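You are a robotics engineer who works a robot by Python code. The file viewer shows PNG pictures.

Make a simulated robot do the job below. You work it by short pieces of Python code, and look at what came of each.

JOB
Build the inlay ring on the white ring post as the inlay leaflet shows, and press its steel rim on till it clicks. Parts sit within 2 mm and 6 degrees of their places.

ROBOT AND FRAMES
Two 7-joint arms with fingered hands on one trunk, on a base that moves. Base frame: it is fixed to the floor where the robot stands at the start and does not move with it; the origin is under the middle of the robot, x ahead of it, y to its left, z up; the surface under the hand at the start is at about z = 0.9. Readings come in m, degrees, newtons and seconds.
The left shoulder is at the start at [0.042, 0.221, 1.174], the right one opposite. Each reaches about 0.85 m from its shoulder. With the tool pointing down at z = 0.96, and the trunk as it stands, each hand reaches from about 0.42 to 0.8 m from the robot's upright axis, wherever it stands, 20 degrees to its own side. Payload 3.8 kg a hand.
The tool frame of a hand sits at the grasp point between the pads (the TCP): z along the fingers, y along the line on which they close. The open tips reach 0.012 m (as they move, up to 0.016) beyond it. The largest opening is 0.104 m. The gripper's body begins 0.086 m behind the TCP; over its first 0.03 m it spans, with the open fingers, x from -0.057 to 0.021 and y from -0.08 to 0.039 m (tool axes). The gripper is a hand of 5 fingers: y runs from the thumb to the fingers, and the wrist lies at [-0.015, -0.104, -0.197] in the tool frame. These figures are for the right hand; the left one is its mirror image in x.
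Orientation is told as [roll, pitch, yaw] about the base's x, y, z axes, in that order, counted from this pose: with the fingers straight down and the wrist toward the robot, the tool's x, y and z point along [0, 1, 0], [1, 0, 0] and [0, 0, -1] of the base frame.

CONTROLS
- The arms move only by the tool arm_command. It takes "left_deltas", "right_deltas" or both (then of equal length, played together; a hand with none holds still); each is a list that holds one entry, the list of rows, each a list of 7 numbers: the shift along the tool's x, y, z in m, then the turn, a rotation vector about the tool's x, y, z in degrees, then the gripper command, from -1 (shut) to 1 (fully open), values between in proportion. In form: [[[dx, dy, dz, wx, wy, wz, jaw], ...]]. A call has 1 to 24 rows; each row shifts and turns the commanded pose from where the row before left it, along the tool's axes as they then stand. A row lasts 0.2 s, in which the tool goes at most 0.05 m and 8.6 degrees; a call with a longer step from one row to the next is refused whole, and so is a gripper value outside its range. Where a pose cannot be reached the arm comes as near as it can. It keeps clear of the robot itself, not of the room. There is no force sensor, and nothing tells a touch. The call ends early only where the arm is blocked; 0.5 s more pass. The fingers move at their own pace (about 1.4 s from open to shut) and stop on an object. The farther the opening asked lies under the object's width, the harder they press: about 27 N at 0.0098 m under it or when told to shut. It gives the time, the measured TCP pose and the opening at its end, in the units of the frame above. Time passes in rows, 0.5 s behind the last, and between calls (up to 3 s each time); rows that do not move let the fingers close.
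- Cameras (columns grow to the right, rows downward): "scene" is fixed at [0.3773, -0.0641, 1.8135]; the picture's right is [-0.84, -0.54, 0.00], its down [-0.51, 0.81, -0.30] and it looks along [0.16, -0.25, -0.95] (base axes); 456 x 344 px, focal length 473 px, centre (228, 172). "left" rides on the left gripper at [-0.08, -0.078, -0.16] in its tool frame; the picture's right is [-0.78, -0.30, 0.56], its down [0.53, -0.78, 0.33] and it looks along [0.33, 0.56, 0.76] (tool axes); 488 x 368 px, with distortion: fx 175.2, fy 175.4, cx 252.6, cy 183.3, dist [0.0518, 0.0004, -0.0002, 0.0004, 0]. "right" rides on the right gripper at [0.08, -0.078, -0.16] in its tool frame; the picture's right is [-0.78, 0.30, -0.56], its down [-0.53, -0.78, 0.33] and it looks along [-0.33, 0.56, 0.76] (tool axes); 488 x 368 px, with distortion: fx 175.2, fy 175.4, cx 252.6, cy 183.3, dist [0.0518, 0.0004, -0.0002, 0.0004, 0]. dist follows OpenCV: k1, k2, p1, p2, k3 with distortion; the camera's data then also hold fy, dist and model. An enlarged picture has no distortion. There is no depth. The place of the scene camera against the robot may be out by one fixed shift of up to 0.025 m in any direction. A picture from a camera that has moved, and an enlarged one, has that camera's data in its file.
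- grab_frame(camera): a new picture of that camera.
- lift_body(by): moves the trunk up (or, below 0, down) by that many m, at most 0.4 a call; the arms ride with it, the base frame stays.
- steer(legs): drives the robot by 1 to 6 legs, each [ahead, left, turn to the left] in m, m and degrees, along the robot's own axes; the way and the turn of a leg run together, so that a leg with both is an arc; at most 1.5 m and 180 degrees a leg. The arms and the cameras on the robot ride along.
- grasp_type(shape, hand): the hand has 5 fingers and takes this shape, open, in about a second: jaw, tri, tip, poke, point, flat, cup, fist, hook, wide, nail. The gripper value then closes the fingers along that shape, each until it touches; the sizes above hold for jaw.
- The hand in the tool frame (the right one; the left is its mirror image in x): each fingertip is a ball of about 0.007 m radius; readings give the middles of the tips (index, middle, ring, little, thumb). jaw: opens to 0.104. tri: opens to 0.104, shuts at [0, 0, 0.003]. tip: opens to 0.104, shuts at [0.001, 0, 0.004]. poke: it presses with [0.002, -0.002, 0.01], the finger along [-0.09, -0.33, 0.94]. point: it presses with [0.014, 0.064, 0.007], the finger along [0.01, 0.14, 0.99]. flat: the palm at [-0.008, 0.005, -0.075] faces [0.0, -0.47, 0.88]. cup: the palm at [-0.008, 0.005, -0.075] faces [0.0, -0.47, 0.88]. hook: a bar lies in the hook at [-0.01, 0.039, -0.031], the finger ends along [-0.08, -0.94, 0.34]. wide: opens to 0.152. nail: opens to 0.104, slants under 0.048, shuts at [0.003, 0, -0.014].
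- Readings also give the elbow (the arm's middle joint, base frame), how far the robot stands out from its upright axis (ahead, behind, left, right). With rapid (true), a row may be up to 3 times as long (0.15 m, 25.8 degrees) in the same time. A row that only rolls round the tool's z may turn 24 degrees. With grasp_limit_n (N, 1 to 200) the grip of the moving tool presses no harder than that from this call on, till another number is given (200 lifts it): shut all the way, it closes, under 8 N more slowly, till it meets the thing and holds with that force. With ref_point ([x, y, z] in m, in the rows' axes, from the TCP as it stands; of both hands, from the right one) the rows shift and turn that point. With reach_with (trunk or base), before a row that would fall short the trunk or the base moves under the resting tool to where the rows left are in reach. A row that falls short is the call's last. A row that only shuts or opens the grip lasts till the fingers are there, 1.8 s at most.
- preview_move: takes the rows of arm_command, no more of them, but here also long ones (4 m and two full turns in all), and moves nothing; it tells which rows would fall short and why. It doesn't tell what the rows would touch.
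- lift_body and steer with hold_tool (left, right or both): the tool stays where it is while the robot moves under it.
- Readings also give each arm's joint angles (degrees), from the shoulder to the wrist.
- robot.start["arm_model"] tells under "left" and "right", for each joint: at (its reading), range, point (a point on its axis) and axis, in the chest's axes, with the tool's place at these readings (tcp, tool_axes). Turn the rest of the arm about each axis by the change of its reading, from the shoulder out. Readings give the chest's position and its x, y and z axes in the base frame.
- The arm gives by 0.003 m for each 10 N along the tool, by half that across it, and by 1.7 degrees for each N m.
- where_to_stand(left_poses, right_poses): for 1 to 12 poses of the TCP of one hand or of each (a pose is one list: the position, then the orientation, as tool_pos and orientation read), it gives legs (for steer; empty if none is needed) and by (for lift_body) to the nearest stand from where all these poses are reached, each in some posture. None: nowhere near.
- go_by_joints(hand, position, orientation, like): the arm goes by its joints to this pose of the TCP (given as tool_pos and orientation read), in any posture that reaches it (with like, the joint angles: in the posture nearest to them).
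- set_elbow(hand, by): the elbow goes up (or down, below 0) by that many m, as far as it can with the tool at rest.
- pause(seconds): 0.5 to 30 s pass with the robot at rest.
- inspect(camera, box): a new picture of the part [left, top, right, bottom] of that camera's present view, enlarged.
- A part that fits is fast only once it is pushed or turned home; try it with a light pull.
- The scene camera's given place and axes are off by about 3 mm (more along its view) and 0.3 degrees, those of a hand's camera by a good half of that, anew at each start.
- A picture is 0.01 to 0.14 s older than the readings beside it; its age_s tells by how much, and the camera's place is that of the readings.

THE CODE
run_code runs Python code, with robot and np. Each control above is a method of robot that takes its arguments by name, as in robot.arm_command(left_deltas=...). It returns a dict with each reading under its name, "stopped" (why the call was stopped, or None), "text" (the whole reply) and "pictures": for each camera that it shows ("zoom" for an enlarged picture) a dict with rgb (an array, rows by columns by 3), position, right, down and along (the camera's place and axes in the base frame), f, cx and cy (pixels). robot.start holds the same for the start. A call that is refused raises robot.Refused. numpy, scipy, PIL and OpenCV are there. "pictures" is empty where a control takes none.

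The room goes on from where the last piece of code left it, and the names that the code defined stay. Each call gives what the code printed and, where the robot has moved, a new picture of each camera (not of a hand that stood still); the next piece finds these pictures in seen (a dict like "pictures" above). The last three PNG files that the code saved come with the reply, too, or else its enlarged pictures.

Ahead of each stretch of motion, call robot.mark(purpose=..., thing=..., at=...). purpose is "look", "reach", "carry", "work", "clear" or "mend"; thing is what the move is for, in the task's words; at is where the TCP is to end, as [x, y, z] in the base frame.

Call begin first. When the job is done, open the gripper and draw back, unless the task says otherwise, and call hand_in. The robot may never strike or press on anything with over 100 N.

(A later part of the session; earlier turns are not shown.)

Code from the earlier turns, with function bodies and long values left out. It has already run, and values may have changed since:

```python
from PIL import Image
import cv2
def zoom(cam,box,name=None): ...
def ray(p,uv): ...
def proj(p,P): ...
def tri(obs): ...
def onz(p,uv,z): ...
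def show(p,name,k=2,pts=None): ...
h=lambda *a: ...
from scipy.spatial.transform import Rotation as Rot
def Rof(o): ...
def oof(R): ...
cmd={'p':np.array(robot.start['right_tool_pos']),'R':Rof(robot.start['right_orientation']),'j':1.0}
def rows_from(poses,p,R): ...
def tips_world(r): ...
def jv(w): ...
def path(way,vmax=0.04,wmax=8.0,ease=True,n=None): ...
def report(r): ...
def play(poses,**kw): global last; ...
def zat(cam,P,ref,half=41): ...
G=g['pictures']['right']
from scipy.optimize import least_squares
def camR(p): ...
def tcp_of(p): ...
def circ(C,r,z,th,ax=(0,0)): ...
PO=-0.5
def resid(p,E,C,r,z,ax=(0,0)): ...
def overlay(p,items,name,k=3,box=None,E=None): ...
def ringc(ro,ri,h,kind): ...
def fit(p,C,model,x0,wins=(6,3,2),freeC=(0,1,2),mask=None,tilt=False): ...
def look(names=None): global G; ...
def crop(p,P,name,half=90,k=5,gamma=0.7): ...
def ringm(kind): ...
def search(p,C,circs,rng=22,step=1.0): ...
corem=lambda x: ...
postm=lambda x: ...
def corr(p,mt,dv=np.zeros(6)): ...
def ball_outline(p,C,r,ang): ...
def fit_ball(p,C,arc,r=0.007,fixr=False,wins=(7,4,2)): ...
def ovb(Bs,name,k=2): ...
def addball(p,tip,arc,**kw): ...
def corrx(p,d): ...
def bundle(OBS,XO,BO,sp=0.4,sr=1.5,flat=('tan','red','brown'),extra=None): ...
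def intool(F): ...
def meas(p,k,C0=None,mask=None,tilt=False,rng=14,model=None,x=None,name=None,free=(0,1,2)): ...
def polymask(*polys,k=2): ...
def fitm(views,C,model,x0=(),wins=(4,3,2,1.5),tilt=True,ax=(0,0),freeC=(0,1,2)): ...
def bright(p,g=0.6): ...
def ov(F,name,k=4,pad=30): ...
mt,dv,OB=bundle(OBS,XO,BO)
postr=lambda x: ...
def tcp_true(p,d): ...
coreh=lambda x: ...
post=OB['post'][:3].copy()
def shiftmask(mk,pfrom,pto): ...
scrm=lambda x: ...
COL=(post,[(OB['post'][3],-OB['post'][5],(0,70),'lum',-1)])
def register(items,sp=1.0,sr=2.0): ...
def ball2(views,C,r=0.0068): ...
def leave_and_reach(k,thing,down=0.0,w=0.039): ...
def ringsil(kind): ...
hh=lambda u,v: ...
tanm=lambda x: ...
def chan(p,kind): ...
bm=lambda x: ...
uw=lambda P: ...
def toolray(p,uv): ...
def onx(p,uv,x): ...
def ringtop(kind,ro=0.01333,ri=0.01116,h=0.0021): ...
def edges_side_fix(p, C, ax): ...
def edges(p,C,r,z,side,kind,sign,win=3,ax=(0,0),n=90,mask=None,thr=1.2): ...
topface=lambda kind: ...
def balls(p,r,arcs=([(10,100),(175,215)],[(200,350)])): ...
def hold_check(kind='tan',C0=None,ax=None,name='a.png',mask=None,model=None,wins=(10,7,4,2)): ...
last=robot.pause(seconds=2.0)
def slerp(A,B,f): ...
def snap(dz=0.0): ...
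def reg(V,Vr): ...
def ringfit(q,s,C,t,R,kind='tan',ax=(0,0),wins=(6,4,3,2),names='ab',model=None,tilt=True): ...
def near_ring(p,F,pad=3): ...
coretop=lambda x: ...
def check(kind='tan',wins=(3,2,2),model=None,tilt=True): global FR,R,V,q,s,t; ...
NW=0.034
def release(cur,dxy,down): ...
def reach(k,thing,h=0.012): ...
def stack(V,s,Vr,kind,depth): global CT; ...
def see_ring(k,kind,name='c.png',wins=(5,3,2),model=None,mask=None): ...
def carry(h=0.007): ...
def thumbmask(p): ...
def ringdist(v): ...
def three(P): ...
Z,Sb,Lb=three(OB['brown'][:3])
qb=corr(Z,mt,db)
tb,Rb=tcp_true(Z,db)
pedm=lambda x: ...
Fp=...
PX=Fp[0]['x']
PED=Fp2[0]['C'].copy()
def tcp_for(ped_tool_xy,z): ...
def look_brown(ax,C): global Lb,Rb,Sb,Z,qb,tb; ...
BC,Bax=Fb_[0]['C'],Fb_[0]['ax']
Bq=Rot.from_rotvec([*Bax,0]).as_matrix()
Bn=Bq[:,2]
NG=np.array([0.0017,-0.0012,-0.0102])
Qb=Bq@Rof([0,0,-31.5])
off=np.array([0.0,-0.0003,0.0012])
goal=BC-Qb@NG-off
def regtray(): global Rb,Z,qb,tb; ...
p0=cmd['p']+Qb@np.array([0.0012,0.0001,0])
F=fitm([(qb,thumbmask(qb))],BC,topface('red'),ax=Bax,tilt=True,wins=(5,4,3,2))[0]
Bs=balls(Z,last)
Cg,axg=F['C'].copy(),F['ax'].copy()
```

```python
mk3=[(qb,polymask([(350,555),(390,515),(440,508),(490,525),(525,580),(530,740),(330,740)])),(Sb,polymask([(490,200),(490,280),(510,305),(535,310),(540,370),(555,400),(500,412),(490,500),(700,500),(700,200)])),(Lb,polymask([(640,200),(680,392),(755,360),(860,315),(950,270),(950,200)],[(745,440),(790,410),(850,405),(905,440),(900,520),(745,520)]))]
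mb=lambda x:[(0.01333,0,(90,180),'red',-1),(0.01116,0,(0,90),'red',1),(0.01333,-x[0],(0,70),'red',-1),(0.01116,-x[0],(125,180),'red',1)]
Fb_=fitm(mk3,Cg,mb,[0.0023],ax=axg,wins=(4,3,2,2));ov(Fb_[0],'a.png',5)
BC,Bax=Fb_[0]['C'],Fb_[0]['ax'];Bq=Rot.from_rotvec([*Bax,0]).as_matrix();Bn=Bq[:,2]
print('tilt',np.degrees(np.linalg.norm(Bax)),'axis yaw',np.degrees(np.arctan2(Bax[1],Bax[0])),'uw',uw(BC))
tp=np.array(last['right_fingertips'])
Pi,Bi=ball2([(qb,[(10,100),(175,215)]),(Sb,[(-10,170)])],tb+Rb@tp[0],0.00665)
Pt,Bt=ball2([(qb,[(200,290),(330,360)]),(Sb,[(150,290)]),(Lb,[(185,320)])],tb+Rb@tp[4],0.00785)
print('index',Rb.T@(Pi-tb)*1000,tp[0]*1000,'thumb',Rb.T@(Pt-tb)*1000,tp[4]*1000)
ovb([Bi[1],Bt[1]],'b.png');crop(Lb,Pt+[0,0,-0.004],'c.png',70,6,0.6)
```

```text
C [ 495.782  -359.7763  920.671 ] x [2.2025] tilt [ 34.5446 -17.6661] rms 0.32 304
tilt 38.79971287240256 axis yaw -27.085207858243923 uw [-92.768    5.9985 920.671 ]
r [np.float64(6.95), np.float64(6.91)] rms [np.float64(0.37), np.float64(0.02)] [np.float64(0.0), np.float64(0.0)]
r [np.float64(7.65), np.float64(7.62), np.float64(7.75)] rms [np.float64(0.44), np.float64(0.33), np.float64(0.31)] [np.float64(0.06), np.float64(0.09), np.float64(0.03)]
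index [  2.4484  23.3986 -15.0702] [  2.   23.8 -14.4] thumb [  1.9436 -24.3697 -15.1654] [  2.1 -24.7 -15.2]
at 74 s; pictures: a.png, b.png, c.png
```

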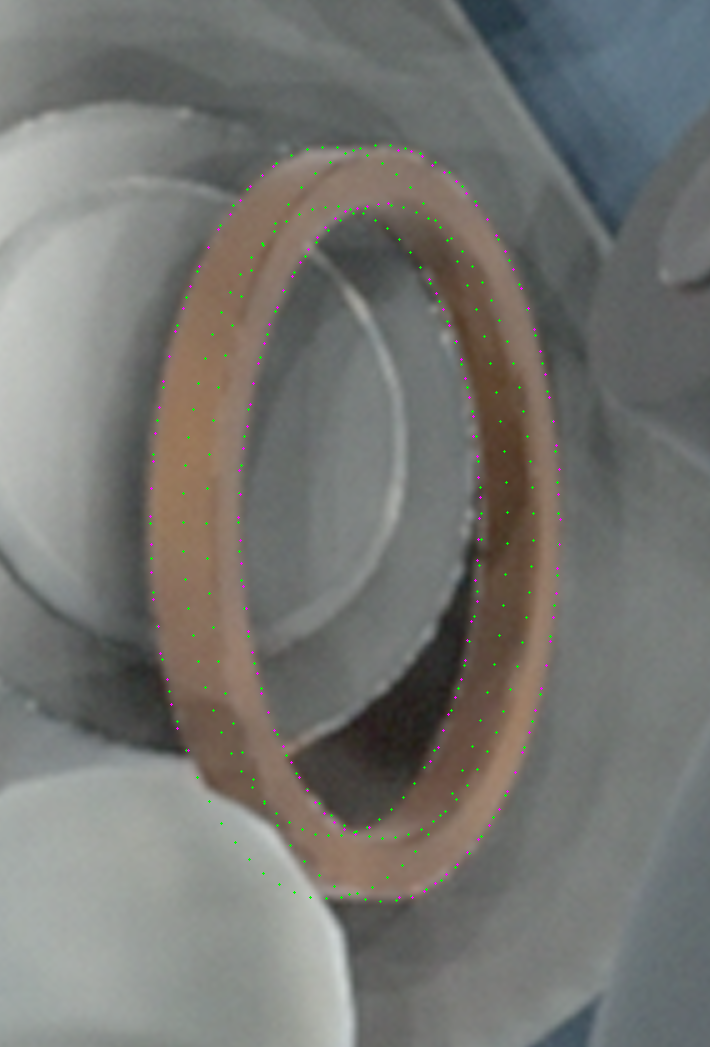

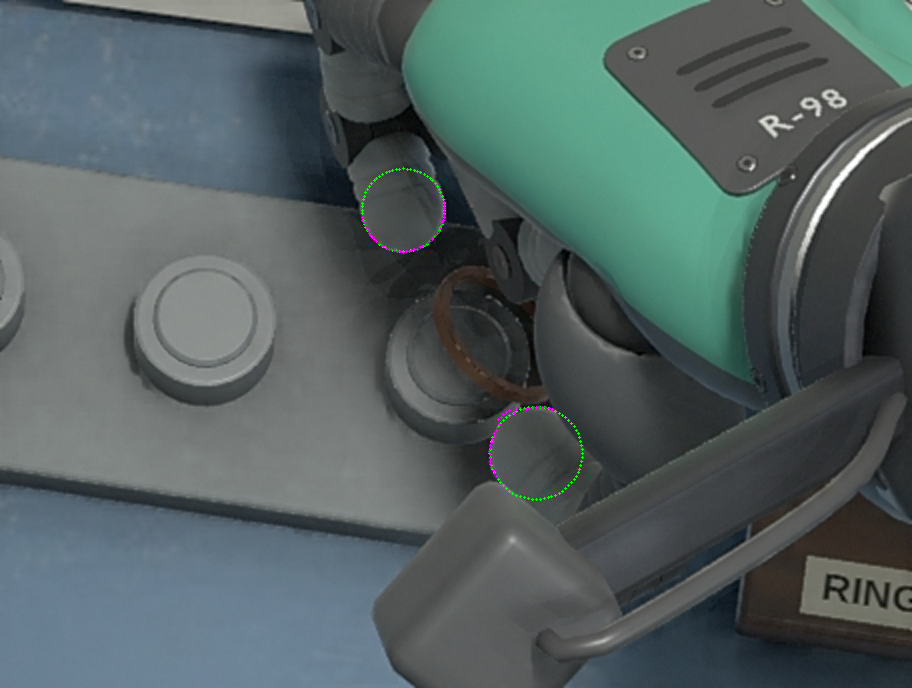

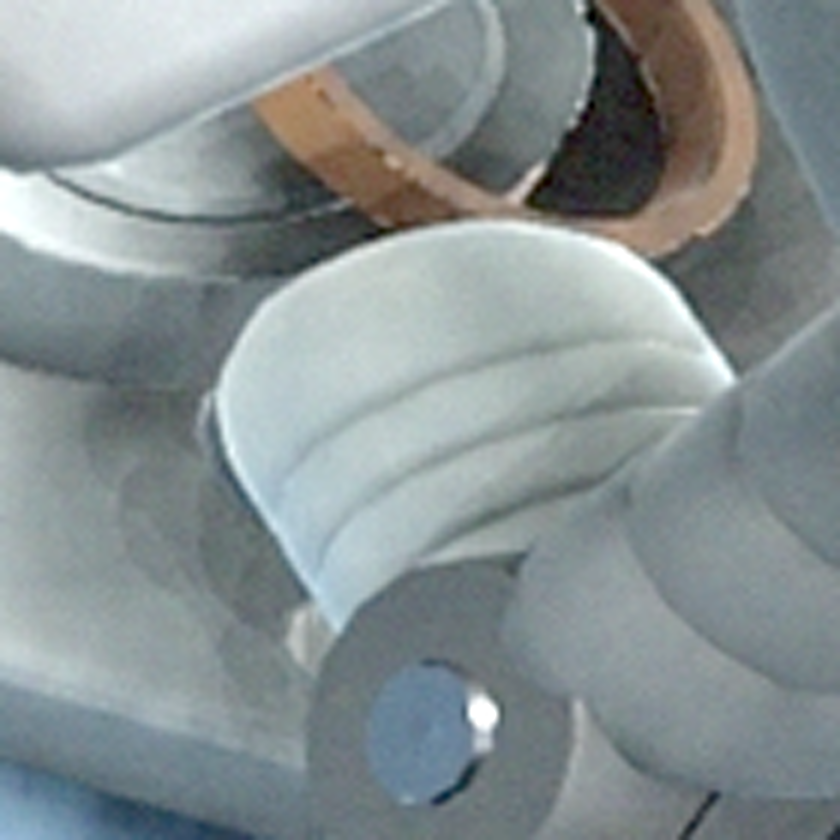

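```python
yb=np.degrees(np.arctan2(Bax[1],Bax[0]))
Qb=Rof([26,0,yb]);NGB=np.array([0.0038,-0.00035,-0.0093])
print('normal in tool',Qb.T@Bn)
off=np.array([-0.0002,-0.0009,0.0009])
goal=BC-Qb@NGB-off
print(robot.preview_move(right_deltas=[rows_from([(goal,Qb,0)],cmd['p'],cmd['R'])])['text'])
robot.mark(purpose='mend',thing='brown inlay ring',at=[float(x) for x in goal])
r=play(path([(goal,Qb,jv(NW))],vmax=0.003,wmax=3))
look_brown(None,None)
for p,n in ((qb,'a'),(Sb,'b'),(Lb,'c')): overlay(bright(p,0.7),[(BC,0.01333,0,Bax)],n+'.png',2)
print('by registration',Rb.T@(BC-tb)*1000)
F=fitm([(qb,lambda uv:uv[1]>252 and uv[0]<265)],BC,lambda _:mb([0.0022]),ax=Bax,tilt=False,wins=(4,3,2))[0];print('by size',Rb.T@(F['C']-tb)*1000)
```

```text
normal in tool [-0.2215  0.     -0.9752]
every row is in reach
right fingertips at the last pose, as now bent (base frame): [[0.516, -0.372, 0.925], [0.48, -0.381, 0.95], [0.469, -0.396, 0.95], [0.463, -0.407, 0.951], [0.472, -0.351, 0.926]]
t 75.6 stopped None pos [0.4985, -0.3599, 0.9107] ori [26.0, 0.0, -27.2] w 0.0336
 meas-cmd mm [ 1.9052 -1.4532  0.9536] cmd [ 0.4966 -0.3584  0.9097]
 tips [[0.002, 0.0238, -0.0144], [-0.0088, -0.0036, -0.0473], [-0.0251, -0.0077, -0.0553], [-0.0361, -0.0091, -0.0617], [0.0021, -0.0247, -0.0152]]
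 joints [17.2, 93.9, -28.7, 117.1, 55.6, -34.2, 81.6] chest [0.0021, -0.0003, 1.1773] base [-0.0033, -0.0012, -0.0]
settled [ 0.498  -0.3601  0.9096] [ 26.0794   0.1761 -27.1436] minus cmd [ 1.3639 -1.6264 -0.115 ]
view err [-0.754   0.0767  1.1443 -0.4979 -0.9199 -1.3495] rms [(0.2, 107), (0.17, 34), (0.25, 149)]
true tcp [ 497.2047 -359.9965  910.7757] [ 0.6099 -1.5497  1.0293] pedestal in tool [12.5641 -1.452  -5.6984]
by registration [ 3.94   -1.3859 -9.0854]
C [ 496.2506 -360.0231  919.3099] x [] tilt [ 34.5446 -17.6661] rms 0.69 147
by size [ 3.3375 -0.8536 -7.8661]
at 76 s; pictures: scene, right, a.png, b.png, c.png
```

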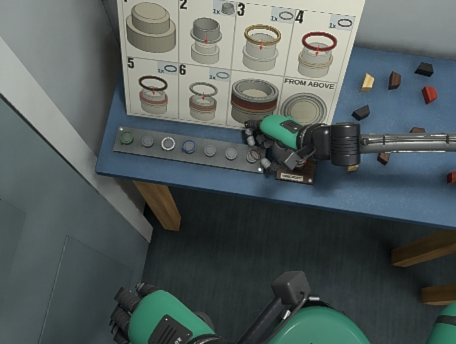

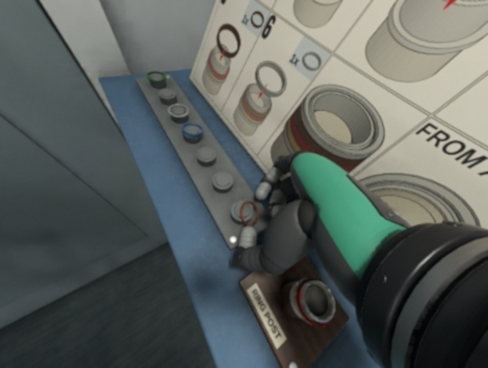

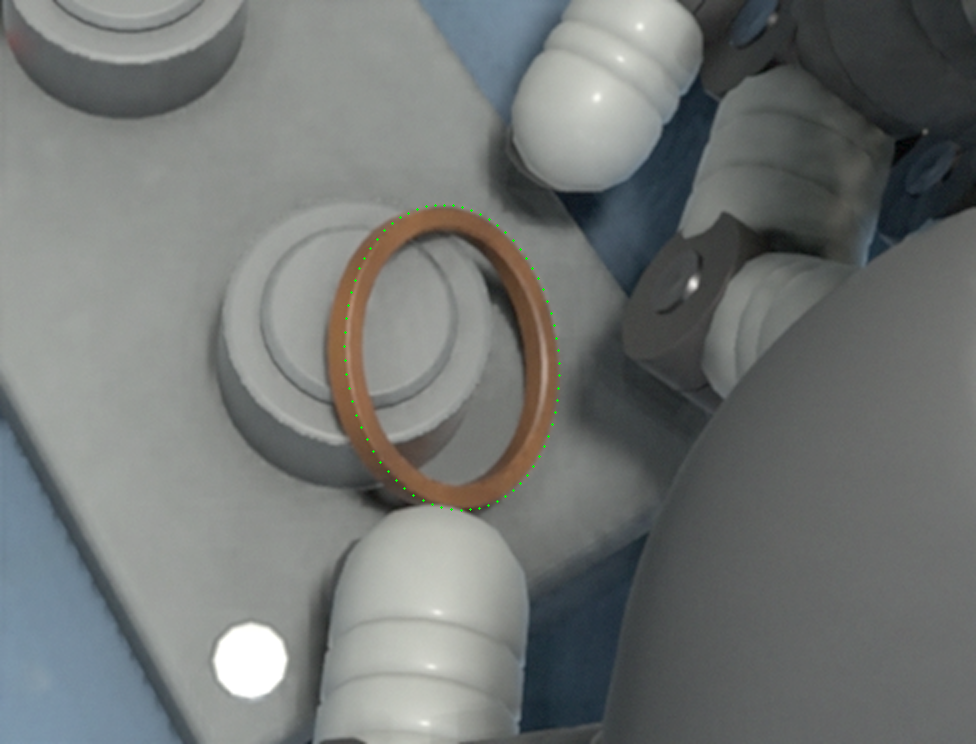

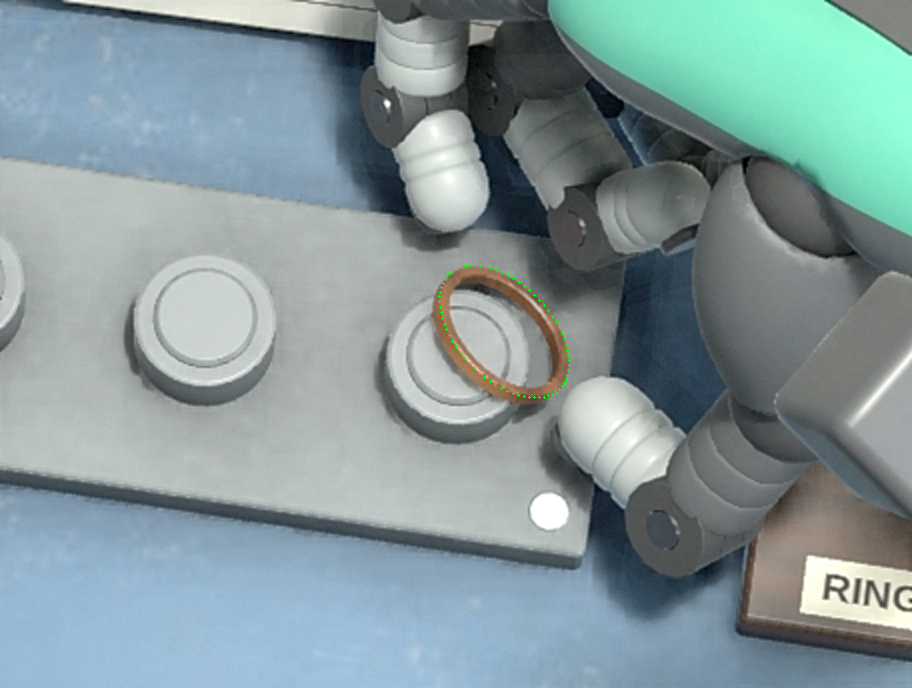

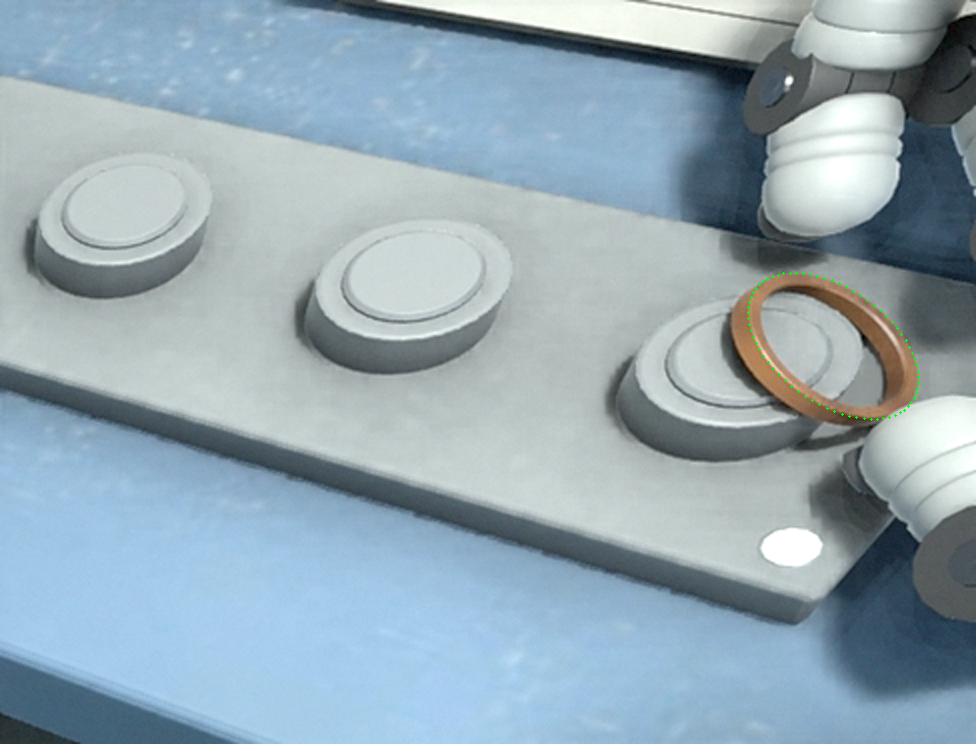

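```python
tp=np.array(last['right_fingertips'])
Pi,Bi=ball2([(qb,[(10,100),(175,215)]),(Sb,[(-10,70),(120,170)]),(Lb,[(0,80),(150,190)])],tb+Rb@tp[0],0.0069)
Pt,Bt=ball2([(qb,[(200,255),(290,360)]),(Sb,[(185,310)]),(Lb,[(170,215),(250,290)])],tb+Rb@tp[4],0.0077)
print('index',Rb.T@(Pi-tb)*1000,tp[0]*1000,'thumb',Rb.T@(Pt-tb)*1000,tp[4]*1000)
e_y=Rb[:,1];e_up=np.cross(e_y,-Bn);e_up*=np.sign(e_up[2])
for nm,P in (('index',Pi),('thumb',Pt)): print(nm,'ring frame (uphill, along, above top)',np.round([(P-BC)@e_up*1000,(P-BC)@e_y*1000,(P-BC)@Bn*1000],2))
def sheet(views,P,name,half=0.013,S=440,pts=None):
    ims=[]
    for p in views:
        u,v=proj(p,P)[0];hp=half*p['f']/((P-p['position'])@p['along']);k=S/(2*hp)
        M=np.array([[k,0,S/2-k*(u+PO)],[0,k,S/2-k*(v+PO)]]);im=cv2.warpAffine(bright(p,0.6)['rgb'],M,(S,S),flags=cv2.INTER_CUBIC)
        for X,c in (pts or []):
            for uv in proj(p,X): cv2.circle(im,(int(S/2+k*(uv[0]-u)),int(S/2+k*(uv[1]-v))),2,c,-1)
        ims.append(im)
    Image.fromarray(np.hstack(ims)).save(name)
def edgepts(P,inw,dep,sgn): return np.array([P+Rb@np.array([x,sgn*inw,dep])/1000 for x in (-4,-2,0,2,4)])
sheet([qb,Sb,Lb],Pi+Rb@np.array([0,-0.002,0.004]),'a.png',pts=[(edgepts(Pi,4.3,7.5,-1),(255,0,0)),(Pi,(0,255,0))])
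sheet([qb,Sb,Lb],Pt+Rb@np.array([0,0.002,0.004]),'b.png',pts=[(edgepts(Pt,5.2,8.3,1),(255,0,0)),(Pt,(0,255,0))])
```

```text
r [np.float64(6.85), np.float64(6.86), np.float64(6.82)] rms [np.float64(0.39), np.float64(0.04), np.float64(0.35)] [np.float64(0.07), np.float64(0.03), np.float64(0.07)]
r [np.float64(7.69), np.float64(7.28), np.float64(7.35)] rms [np.float64(0.38), np.float64(0.31), np.float64(0.31)] [np.float64(0.27), np.float64(0.3), np.float64(0.31)]
index [  1.9085  23.9839 -14.0934] [  2.   23.8 -14.4] thumb [  2.1948 -24.6998 -16.0199] [  2.1 -24.7 -15.2]
index ring frame (uphill, along, above top) [-0.88 25.37  5.33]
thumb ring frame (uphill, along, above top) [ -0.18 -23.31   7.15]
at 76 s; pictures: a.png, b.png
```

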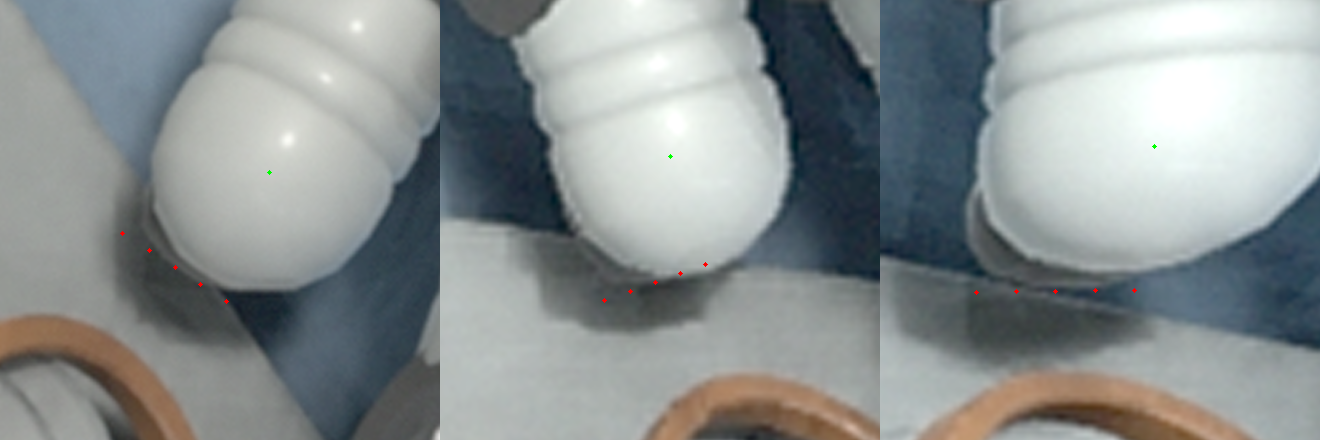

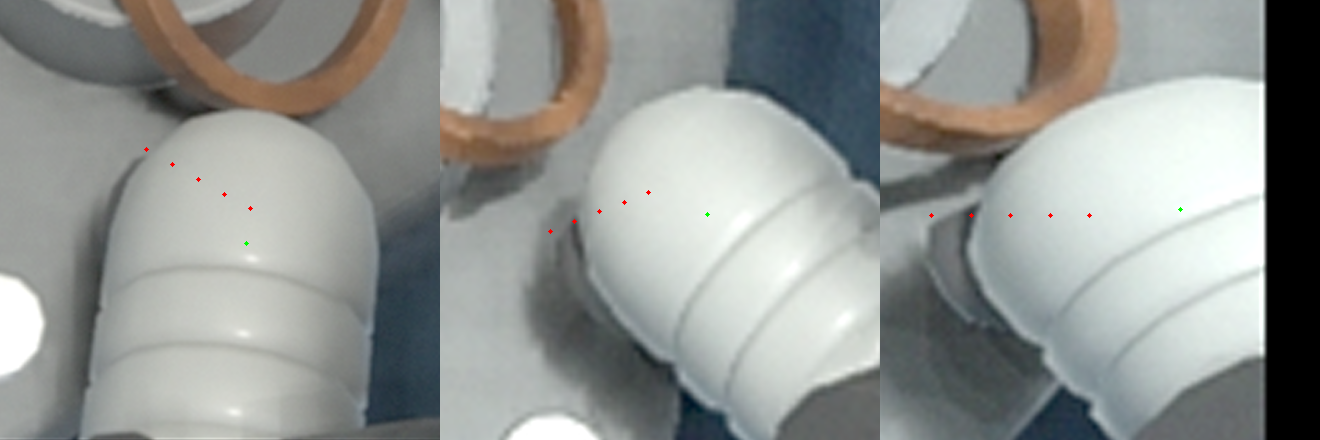

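```python
tgt=cmd['p']-0.0011*e_y+0.0007*e_up-0.0002*Bn
r=play([(tgt,Qb,cmd['j']),(tgt,Qb,cmd['j'])])
def tipsvsring():
    look_brown(None,None)
    tp=np.array(last['right_fingertips'])
    Pi,Bi=ball2([(qb,[(10,100),(175,215)]),(Sb,[(-10,70),(120,170)]),(Lb,[(0,80),(150,190)])],tb+Rb@tp[0],0.0069)
    Pt,Bt=ball2([(qb,[(200,255),(290,360)]),(Sb,[(185,310)]),(Lb,[(170,215),(250,290)])],tb+Rb@tp[4],0.0077)
    print('ring in tool',Rb.T@(BC-tb)*1000)
    for nm,P in (('index',Pi),('thumb',Pt)): print(nm,'ring frame (uphill, along, above top)',np.round([(P-BC)@e_up*1000,(P-BC)@e_y*1000,(P-BC)@Bn*1000],2))
    for p,n in ((qb,'a'),(Sb,'b'),(Lb,'c')): overlay(bright(p,0.7),[(BC,0.01333,0,Bax)],n+'.png',1)
tipsvsring()
```

```text
t 76.1 stopped None pos [0.4973, -0.3579, 0.9114] ori [26.0, 0.1, -27.2] w 0.0336
 meas-cmd mm [ 1.376  -0.5527  1.3686] cmd [ 0.4959 -0.3573  0.91  ]
 tips [[0.002, 0.0238, -0.0144], [-0.0088, -0.0036, -0.0473], [-0.0251, -0.0077, -0.0553], [-0.0361, -0.0091, -0.0617], [0.0021, -0.0247, -0.0152]]
 joints [17.2, 94.1, -28.7, 117.5, 55.4, -34.4, 82.0] chest [0.0021, -0.0002, 1.1773] base [-0.0033, -0.0012, -0.0]
settled [ 0.4957 -0.3588  0.9111] [ 26.0074   0.1431 -27.2069] minus cmd [-0.218  -1.4481  1.048 ]
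view err [ 0.5532  0.5012  0.1249 -0.3972 -0.572   0.3793] rms [(0.19, 107), (0.22, 35), (0.23, 153)]
true tcp [ 496.2593 -358.2943  911.2043] [ 0.3352 -0.9469  1.1729] pedestal in tool [11.3981  0.1753 -5.8068]
r [np.float64(6.86), np.float64(6.89), np.float64(6.82)] rms [np.float64(0.38), np.float64(0.07), np.float64(0.34)] [np.float64(0.06), np.float64(0.05), np.float64(0.09)]
r [np.float64(7.7), np.float64(7.2), np.float64(7.47)] rms [np.float64(0.37), np.float64(0.33), np.float64(0.28)] [np.float64(0.29), np.float64(0.34), np.float64(0.17)]
ring in tool [ 2.7696  0.2355 -9.1824]
index ring frame (uphill, along, above top) [ 0.25 23.78  5.02]
thumb ring frame (uphill, along, above top) [  0.8  -24.93   6.78]
at 76 s; pictures: scene, a.png, b.png, c.png
```

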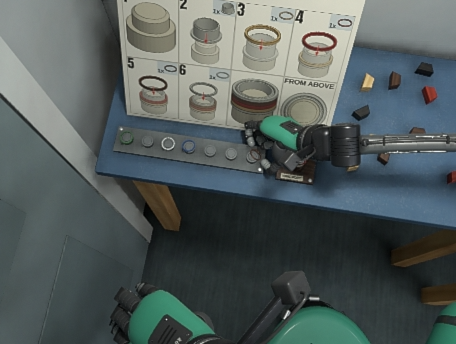

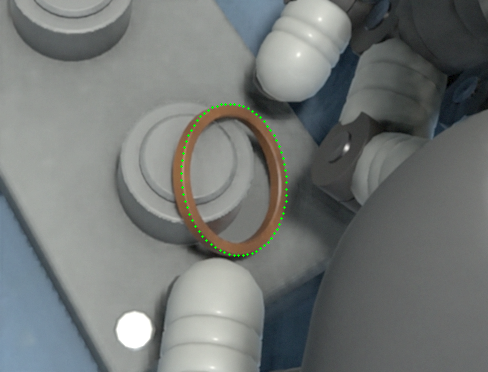

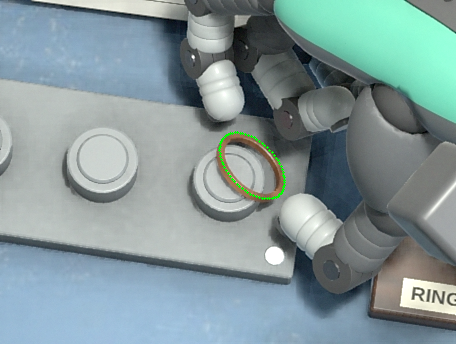

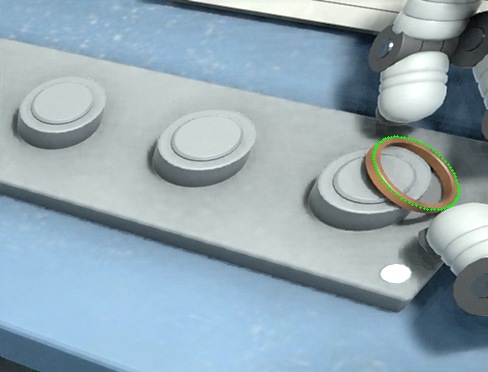

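```python
import inspect as _i
REF=['steel']
robot.mark(purpose='mend',thing='brown ring',at=[float(x) for x in cmd['p']])
p=cmd['p']+0.0003*e_y
r=play([(p,cmd['R'],-1)],grasp_limit_n=4)
print(r['text'])
look_brown(None,None)
for p,n in ((qb,'a'),(Sb,'b'),(Lb,'c')): overlay(bright(p,0.7),[(BC,0.01333,0,Bax)],n+'.png',1)
```

```text
t 81.1 stopped None pos [0.4972, -0.358, 0.9113] ori [26.1, 0.2, -27.3] w 0.0156
 meas-cmd mm [ 1.0092 -0.5154  1.2692] cmd [ 0.4962 -0.3575  0.91  ]
 tips [[0.0034, 0.0149, -0.0145], [-0.0092, -0.0028, -0.0556], [-0.0251, -0.007, -0.0618], [-0.0375, -0.0074, -0.0681], [0.0016, -0.0132, -0.0158]]
 joints [17.2, 94.1, -28.7, 117.6, 55.3, -34.4, 82.1] chest [0.0022, -0.0006, 1.1773] base [-0.0033, -0.0012, -0.0]
time_s: 81.1
left_tool_pos: [0.4304, -0.0274, 1.2136]
left_orientation: [0.0, 0.0, 0.0]
left_width: 0.1038
left_shape: jaw
left_fingertips: [[-0.0057, 0.0576, 0.003], [0.0119, 0.0591, 0.0044], [0.028, 0.0598, 0.0004], [0.043, 0.0567, -0.0194], [0.0001, -0.0589, 0.0021]]
left_joint angles: [127.8, 21.7, -81.0, 102.0, 86.3, -97.8, 79.6]
left_elbow: [0.2809, 0.3018, 1.3225]
right_tool_pos: [0.4972, -0.358, 0.9113]
right_orientation: [26.1, 0.2, -27.3]
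right_width: 0.0156
right_shape: nail
right_fingertips: [[0.0034, 0.0149, -0.0145], [-0.0092, -0.0028, -0.0556], [-0.0251, -0.007, -0.0618], [-0.0375, -0.0074, -0.0681], [0.0016, -0.0132, -0.0158]]
right_joint angles: [17.2, 94.1, -28.7, 117.6, 55.3, -34.4, 82.1]
right_elbow: [0.0697, -0.5143, 1.1864]
right joints allow a turn about the tool's z of: [130.0, -20.0]
trunk travel left (down, up): [-0.25, 0.206]
robot x, y, heading: [-0.0033, -0.0012, -0.0]
stands out: [0.546, 0.374, 0.362, 0.58]
chest position: [0.0022, -0.0006, 1.1773]
chest axes: [[0.9936, 0.0, -0.113], [0.0, 1.0, 0.0004], [0.113, -0.0004, 0.9936]]
settled [ 0.4956 -0.3589  0.911 ] [ 26.0419   0.1778 -27.2304] minus cmd [-0.5475 -1.3937  0.9999]
view err [ 0.5034  0.4695  0.1154 -0.3702 -0.6763  0.2639] rms [(0.16, 106), (0.22, 35), (0.23, 150)]
true tcp [ 496.1467 -358.4088  911.1461] [-0.0441 -0.9242  1.1153] pedestal in tool [11.5655  0.2135 -5.7843]
at 81 s; pictures: scene, right, a.png, b.png, c.png
```

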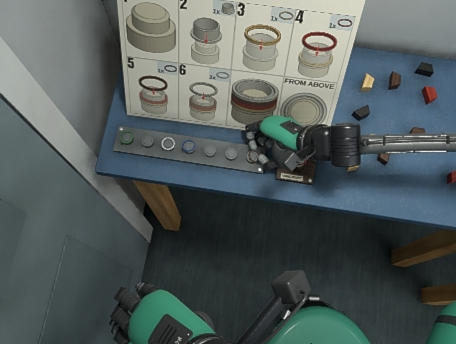

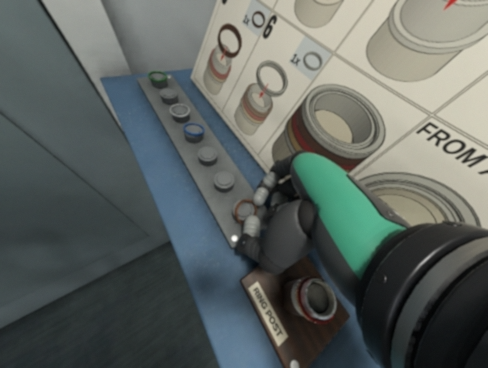

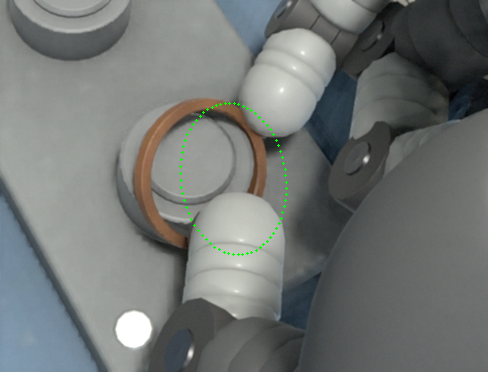

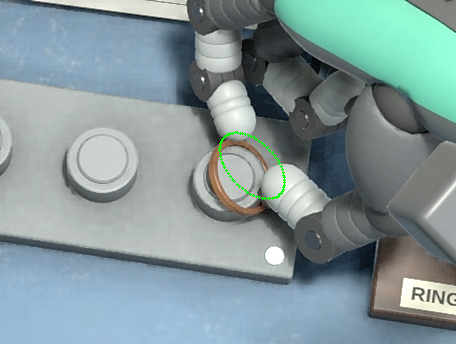

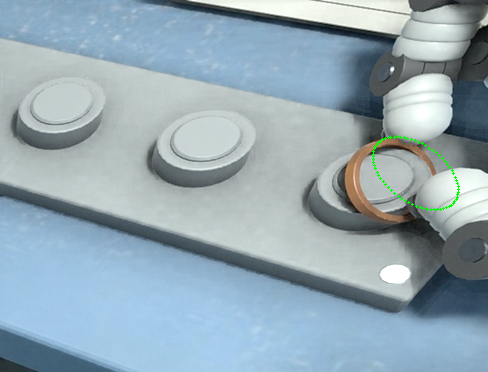

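```python
print(BC,np.degrees(Bax),Bn,e_y,e_up,PED)
from PIL import Image
for p,n,box in ((qb,'a',(100,50,340,290)),(Sb,'b',(170,90,330,250)),(Lb,'c',(290,90,470,260))):
    im=Image.fromarray(bright(p,0.7)['rgb']).crop(box);im.resize((im.width*4,im.height*4),Image.BICUBIC).save(n+'.png')
```

```text
[ 0.4958 -0.3598  0.9207] [ 34.5446 -17.6661] [-0.2853 -0.5579  0.7793] [ 0.8892 -0.4574 -0.002 ] [0.3576 0.6924 0.6266] [ 0.4999 -0.3515  0.9214]
at 81 s; pictures: a.png, b.png, c.png
```

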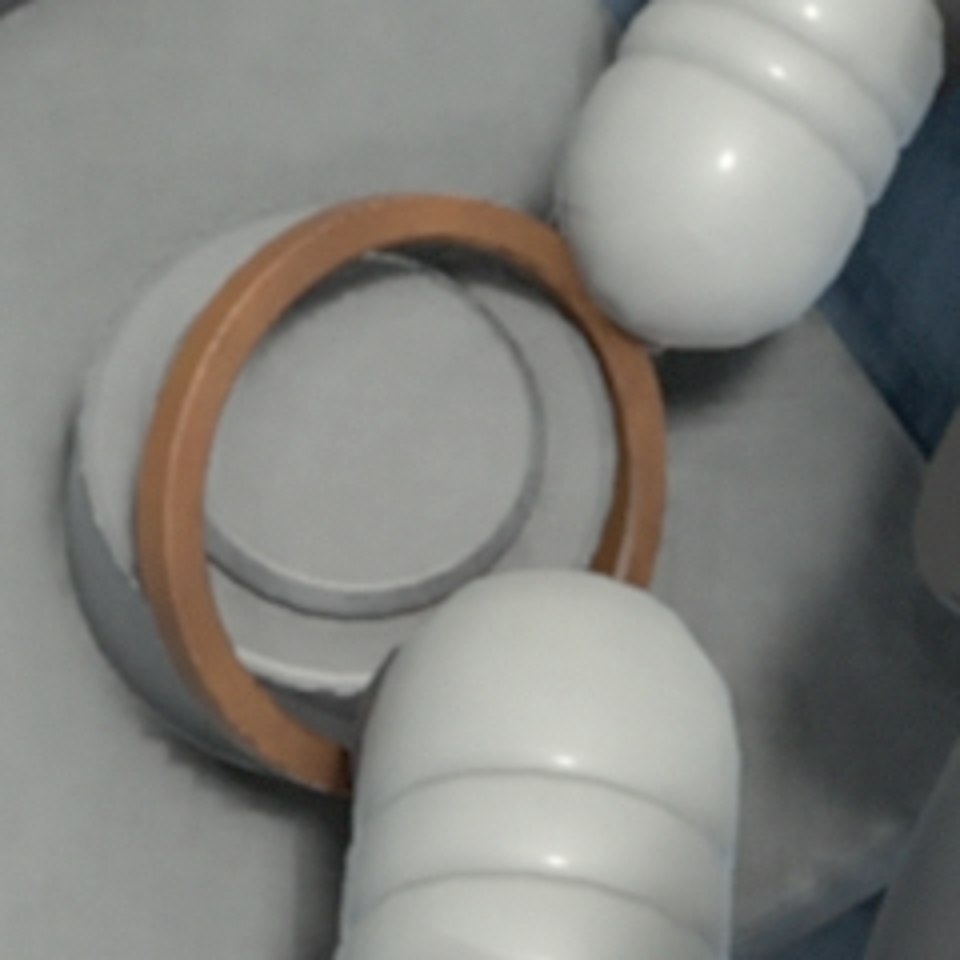

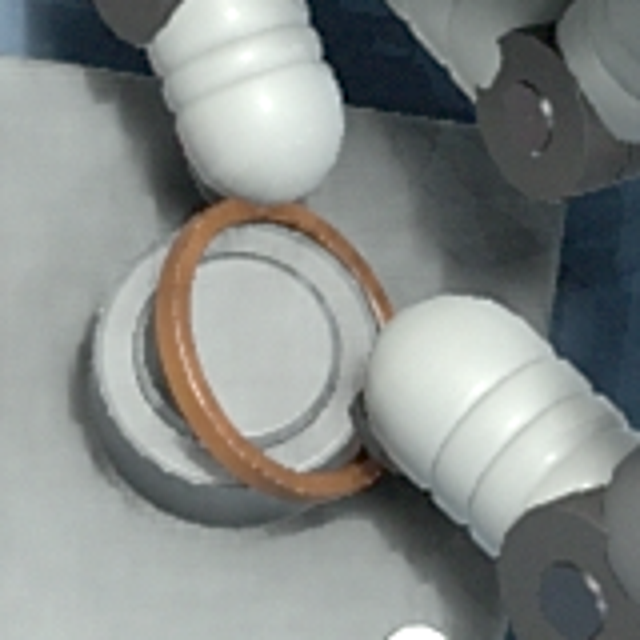

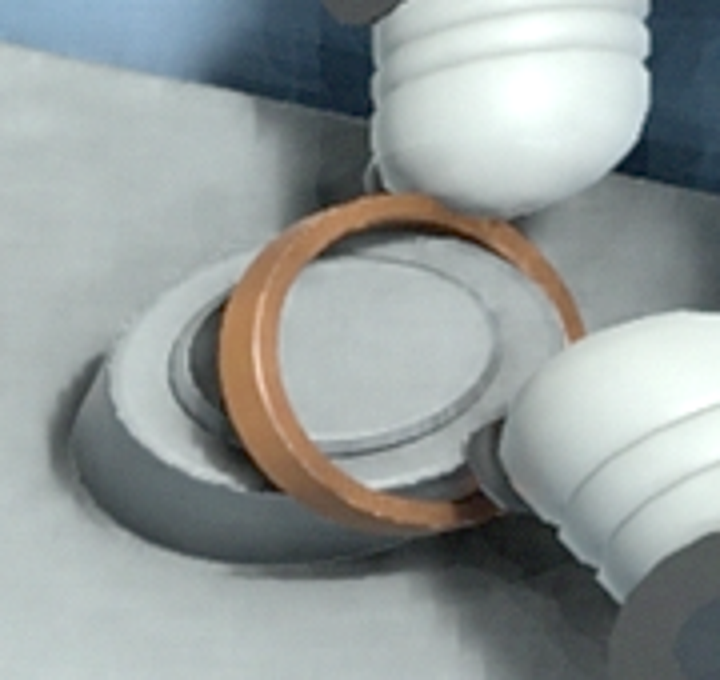

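```python
def pix(p,box,k,pts): return [np.array([box[0]+(x+.5)/k-.5-PO,box[1]+(y+.5)/k-.5-PO]) for x,y in pts]
pa=pix(qb,(100,50),4,[(185,500),(195,400),(240,300),(330,235),(420,215),(520,235),(600,315),(640,420),(645,520),(200,630),(250,720),(330,770)])
pb=pix(Sb,(170,90),4,[(178,300),(200,232),(255,210),(320,235),(375,305),(200,410),(260,475),(320,488),(375,468)])
pc=pix(Lb,(290,90),4,[(255,350),(290,260),(370,212),(440,210),(530,255),(573,325),(280,440),(350,505),(430,517),(490,505)])
th=np.linspace(0,2*np.pi,721)
def ff(v):
    X=circ(v[:3]/1000,0.01225,-0.001,th,v[3:]/100);o=[]
    for p,pts in ((qb,pa),(Sb,pb),(Lb,pc)):
        uv=proj(p,X)
        o+=[np.linalg.norm(uv-u,axis=1).min() for u in pts]
    return np.array(o)
s_=least_squares(ff,np.r_[(BC+0.005*e_up)*1000,Bax*100],diff_step=None,x_scale=1,method='trf',loss='soft_l1')
from scipy.optimize import minimize
s2=minimize(lambda v:(ff(v)**2).sum(),s_.x,method='Nelder-Mead',options=dict(xatol=1e-3,fatol=1e-4,maxiter=4000))
print(s2.x,np.sqrt(s2.fun/31))
C1=s2.x[:3]/1000;ax1=s2.x[3:]/100
n1=Rot.from_rotvec([*ax1,0]).as_matrix()[:,2]
print('tilt',np.degrees(ax1),'n',n1,'C-PED',(C1-PED)*1000,'in tool',Rb.T@(C1-tb)*1000,'n tool',Rb.T@n1)
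for p,n,box in ((qb,'a',(100,50,340,290)),(Sb,'b',(170,90,330,250)),(Lb,'c',(290,90,470,260))):
    overlay(bright(p,0.7),[(C1,0.01333,0,ax1),(C1,0.01116,0,ax1),(C1,0.01333,-0.0021,ax1)],n+'.png',4,box=box)
```

```text
[ 495.8276 -354.3004  923.3554   38.8031  -52.2529] 1.037671986601636
tilt [ 22.2325 -29.9387] n [-0.4864 -0.3612  0.7956] C-PED [-4.1213 -2.7659  1.9354] in tool [ 8.5093 -2.1911 -9.4254] n tool [-0.1395 -0.2692 -0.9529]
at 81 s; pictures: a.png, b.png, c.png
```

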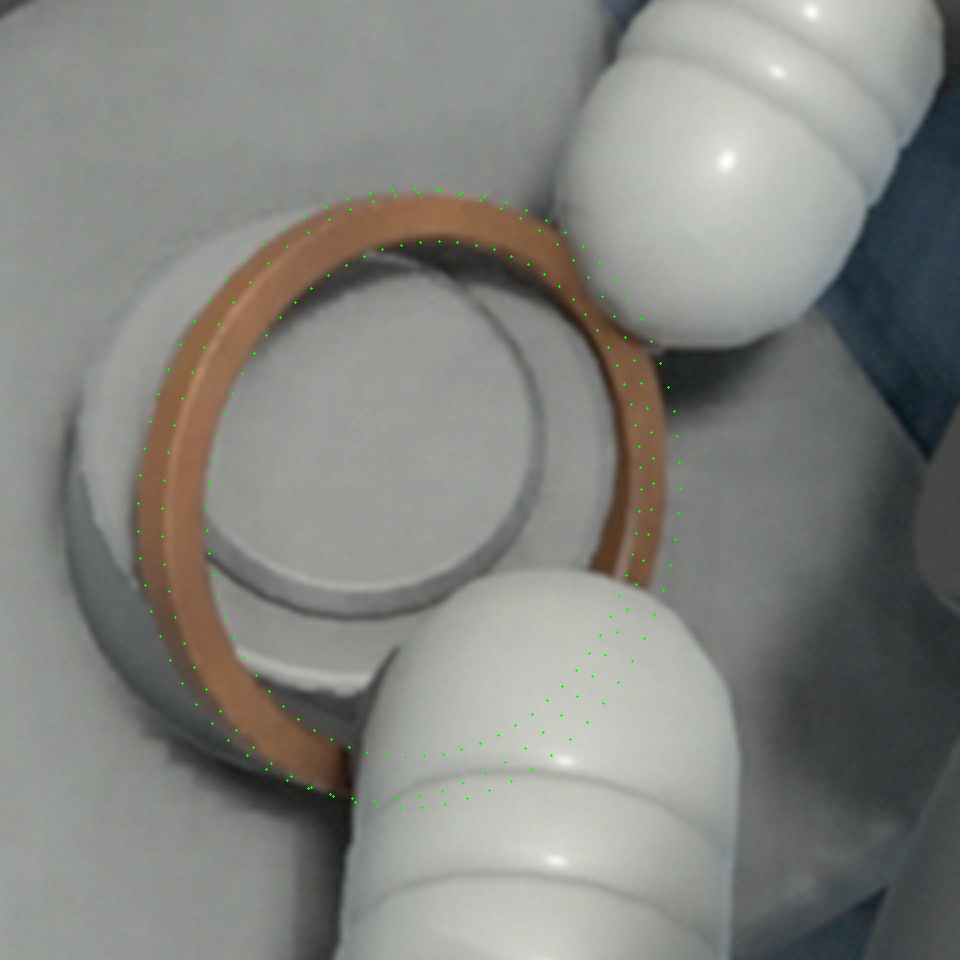

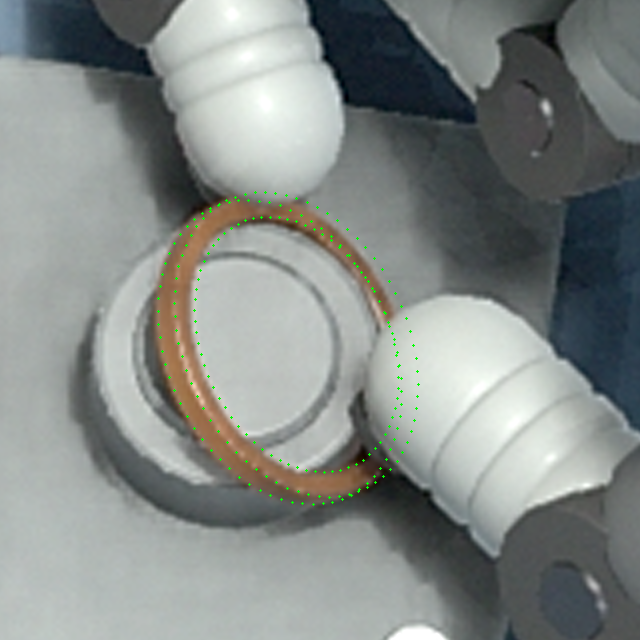

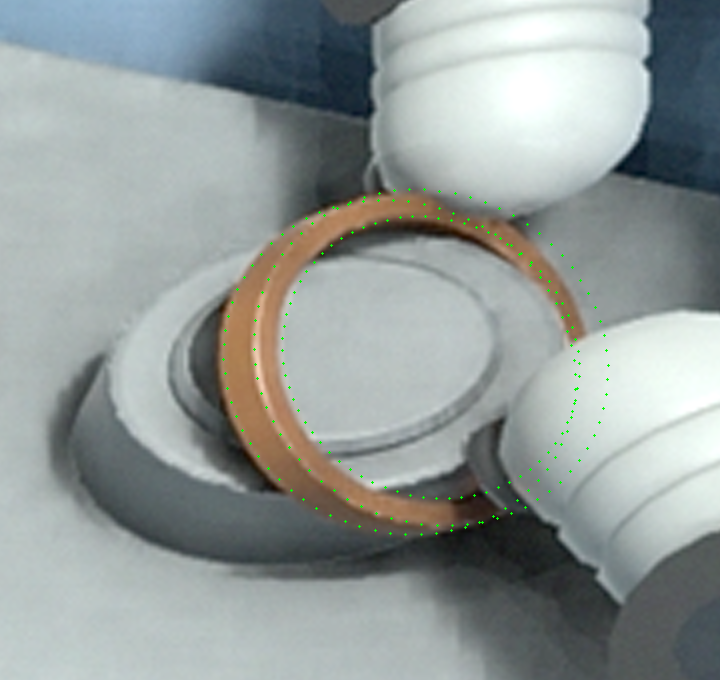

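```python
tp=np.array(last['right_fingertips'])
Pi0=tb+Rb@tp[0];Pt0=tb+Rb@tp[4]
def mk(p):
    return lambda uv: any(np.linalg.norm(uv-proj(p,c)[0])<(r+0.0012)*p['f']/np.linalg.norm(c-p['position']) for c,r in ((Pi0,0.0069),(Pt0,0.0079),(Pt0+Rb@np.array([0,-0.004,-0.006]),0.0079)))
mod=lambda _:[(0.01333,0,(100,180),'red',-1),(0.01116,0,(0,80),'red',1),(0.01333,-0.00205,(0,80),'red',-1),(0.01116,-0.00205,(110,180),'red',1)]
F=fitm([(qb,mk(qb)),(Sb,mk(Sb)),(Lb,mk(Lb))],C1,mod,ax=ax1,wins=(6,4,3,2))
C2,ax2=F[0]['C'],F[0]['ax'];n2=Rot.from_rotvec([*ax2,0]).as_matrix()[:,2]
print('n',n2,'C-PED',(C2-PED)*1000,'in tool',Rb.T@(C2-tb)*1000,'n tool',Rb.T@n2)
for f,n in zip(F,'abc'): ov(f,n+'.png',5)
for nm,P in (('index',Pi0),('thumb',Pt0)):
    d=P-C2;print(nm,'above top',d@n2*1000,'radial',np.linalg.norm(d-(d@n2)*n2)*1000, 'rel PED',(P-PED)*1000)
```

```text
C [ 496.1909 -354.0822  922.7346] x [] tilt [ 23.7967 -30.4035] rms 0.31 276
n [-0.4914 -0.3846  0.7814] C-PED [-3.758  -2.5476  1.3146] in tool [ 8.5607 -1.9664 -8.71  ] n tool [-0.1664 -0.2629 -0.9504]
index above top 1.9270621453745846 radial 18.464008168754432 rel PED [  7.9642 -16.6483   4.2119]
thumb above top 10.84999871827395 radial 10.353296929252748 rel PED [-18.0247  -5.7433   4.6552]
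at 81 s; pictures: a.png, b.png, c.png
```

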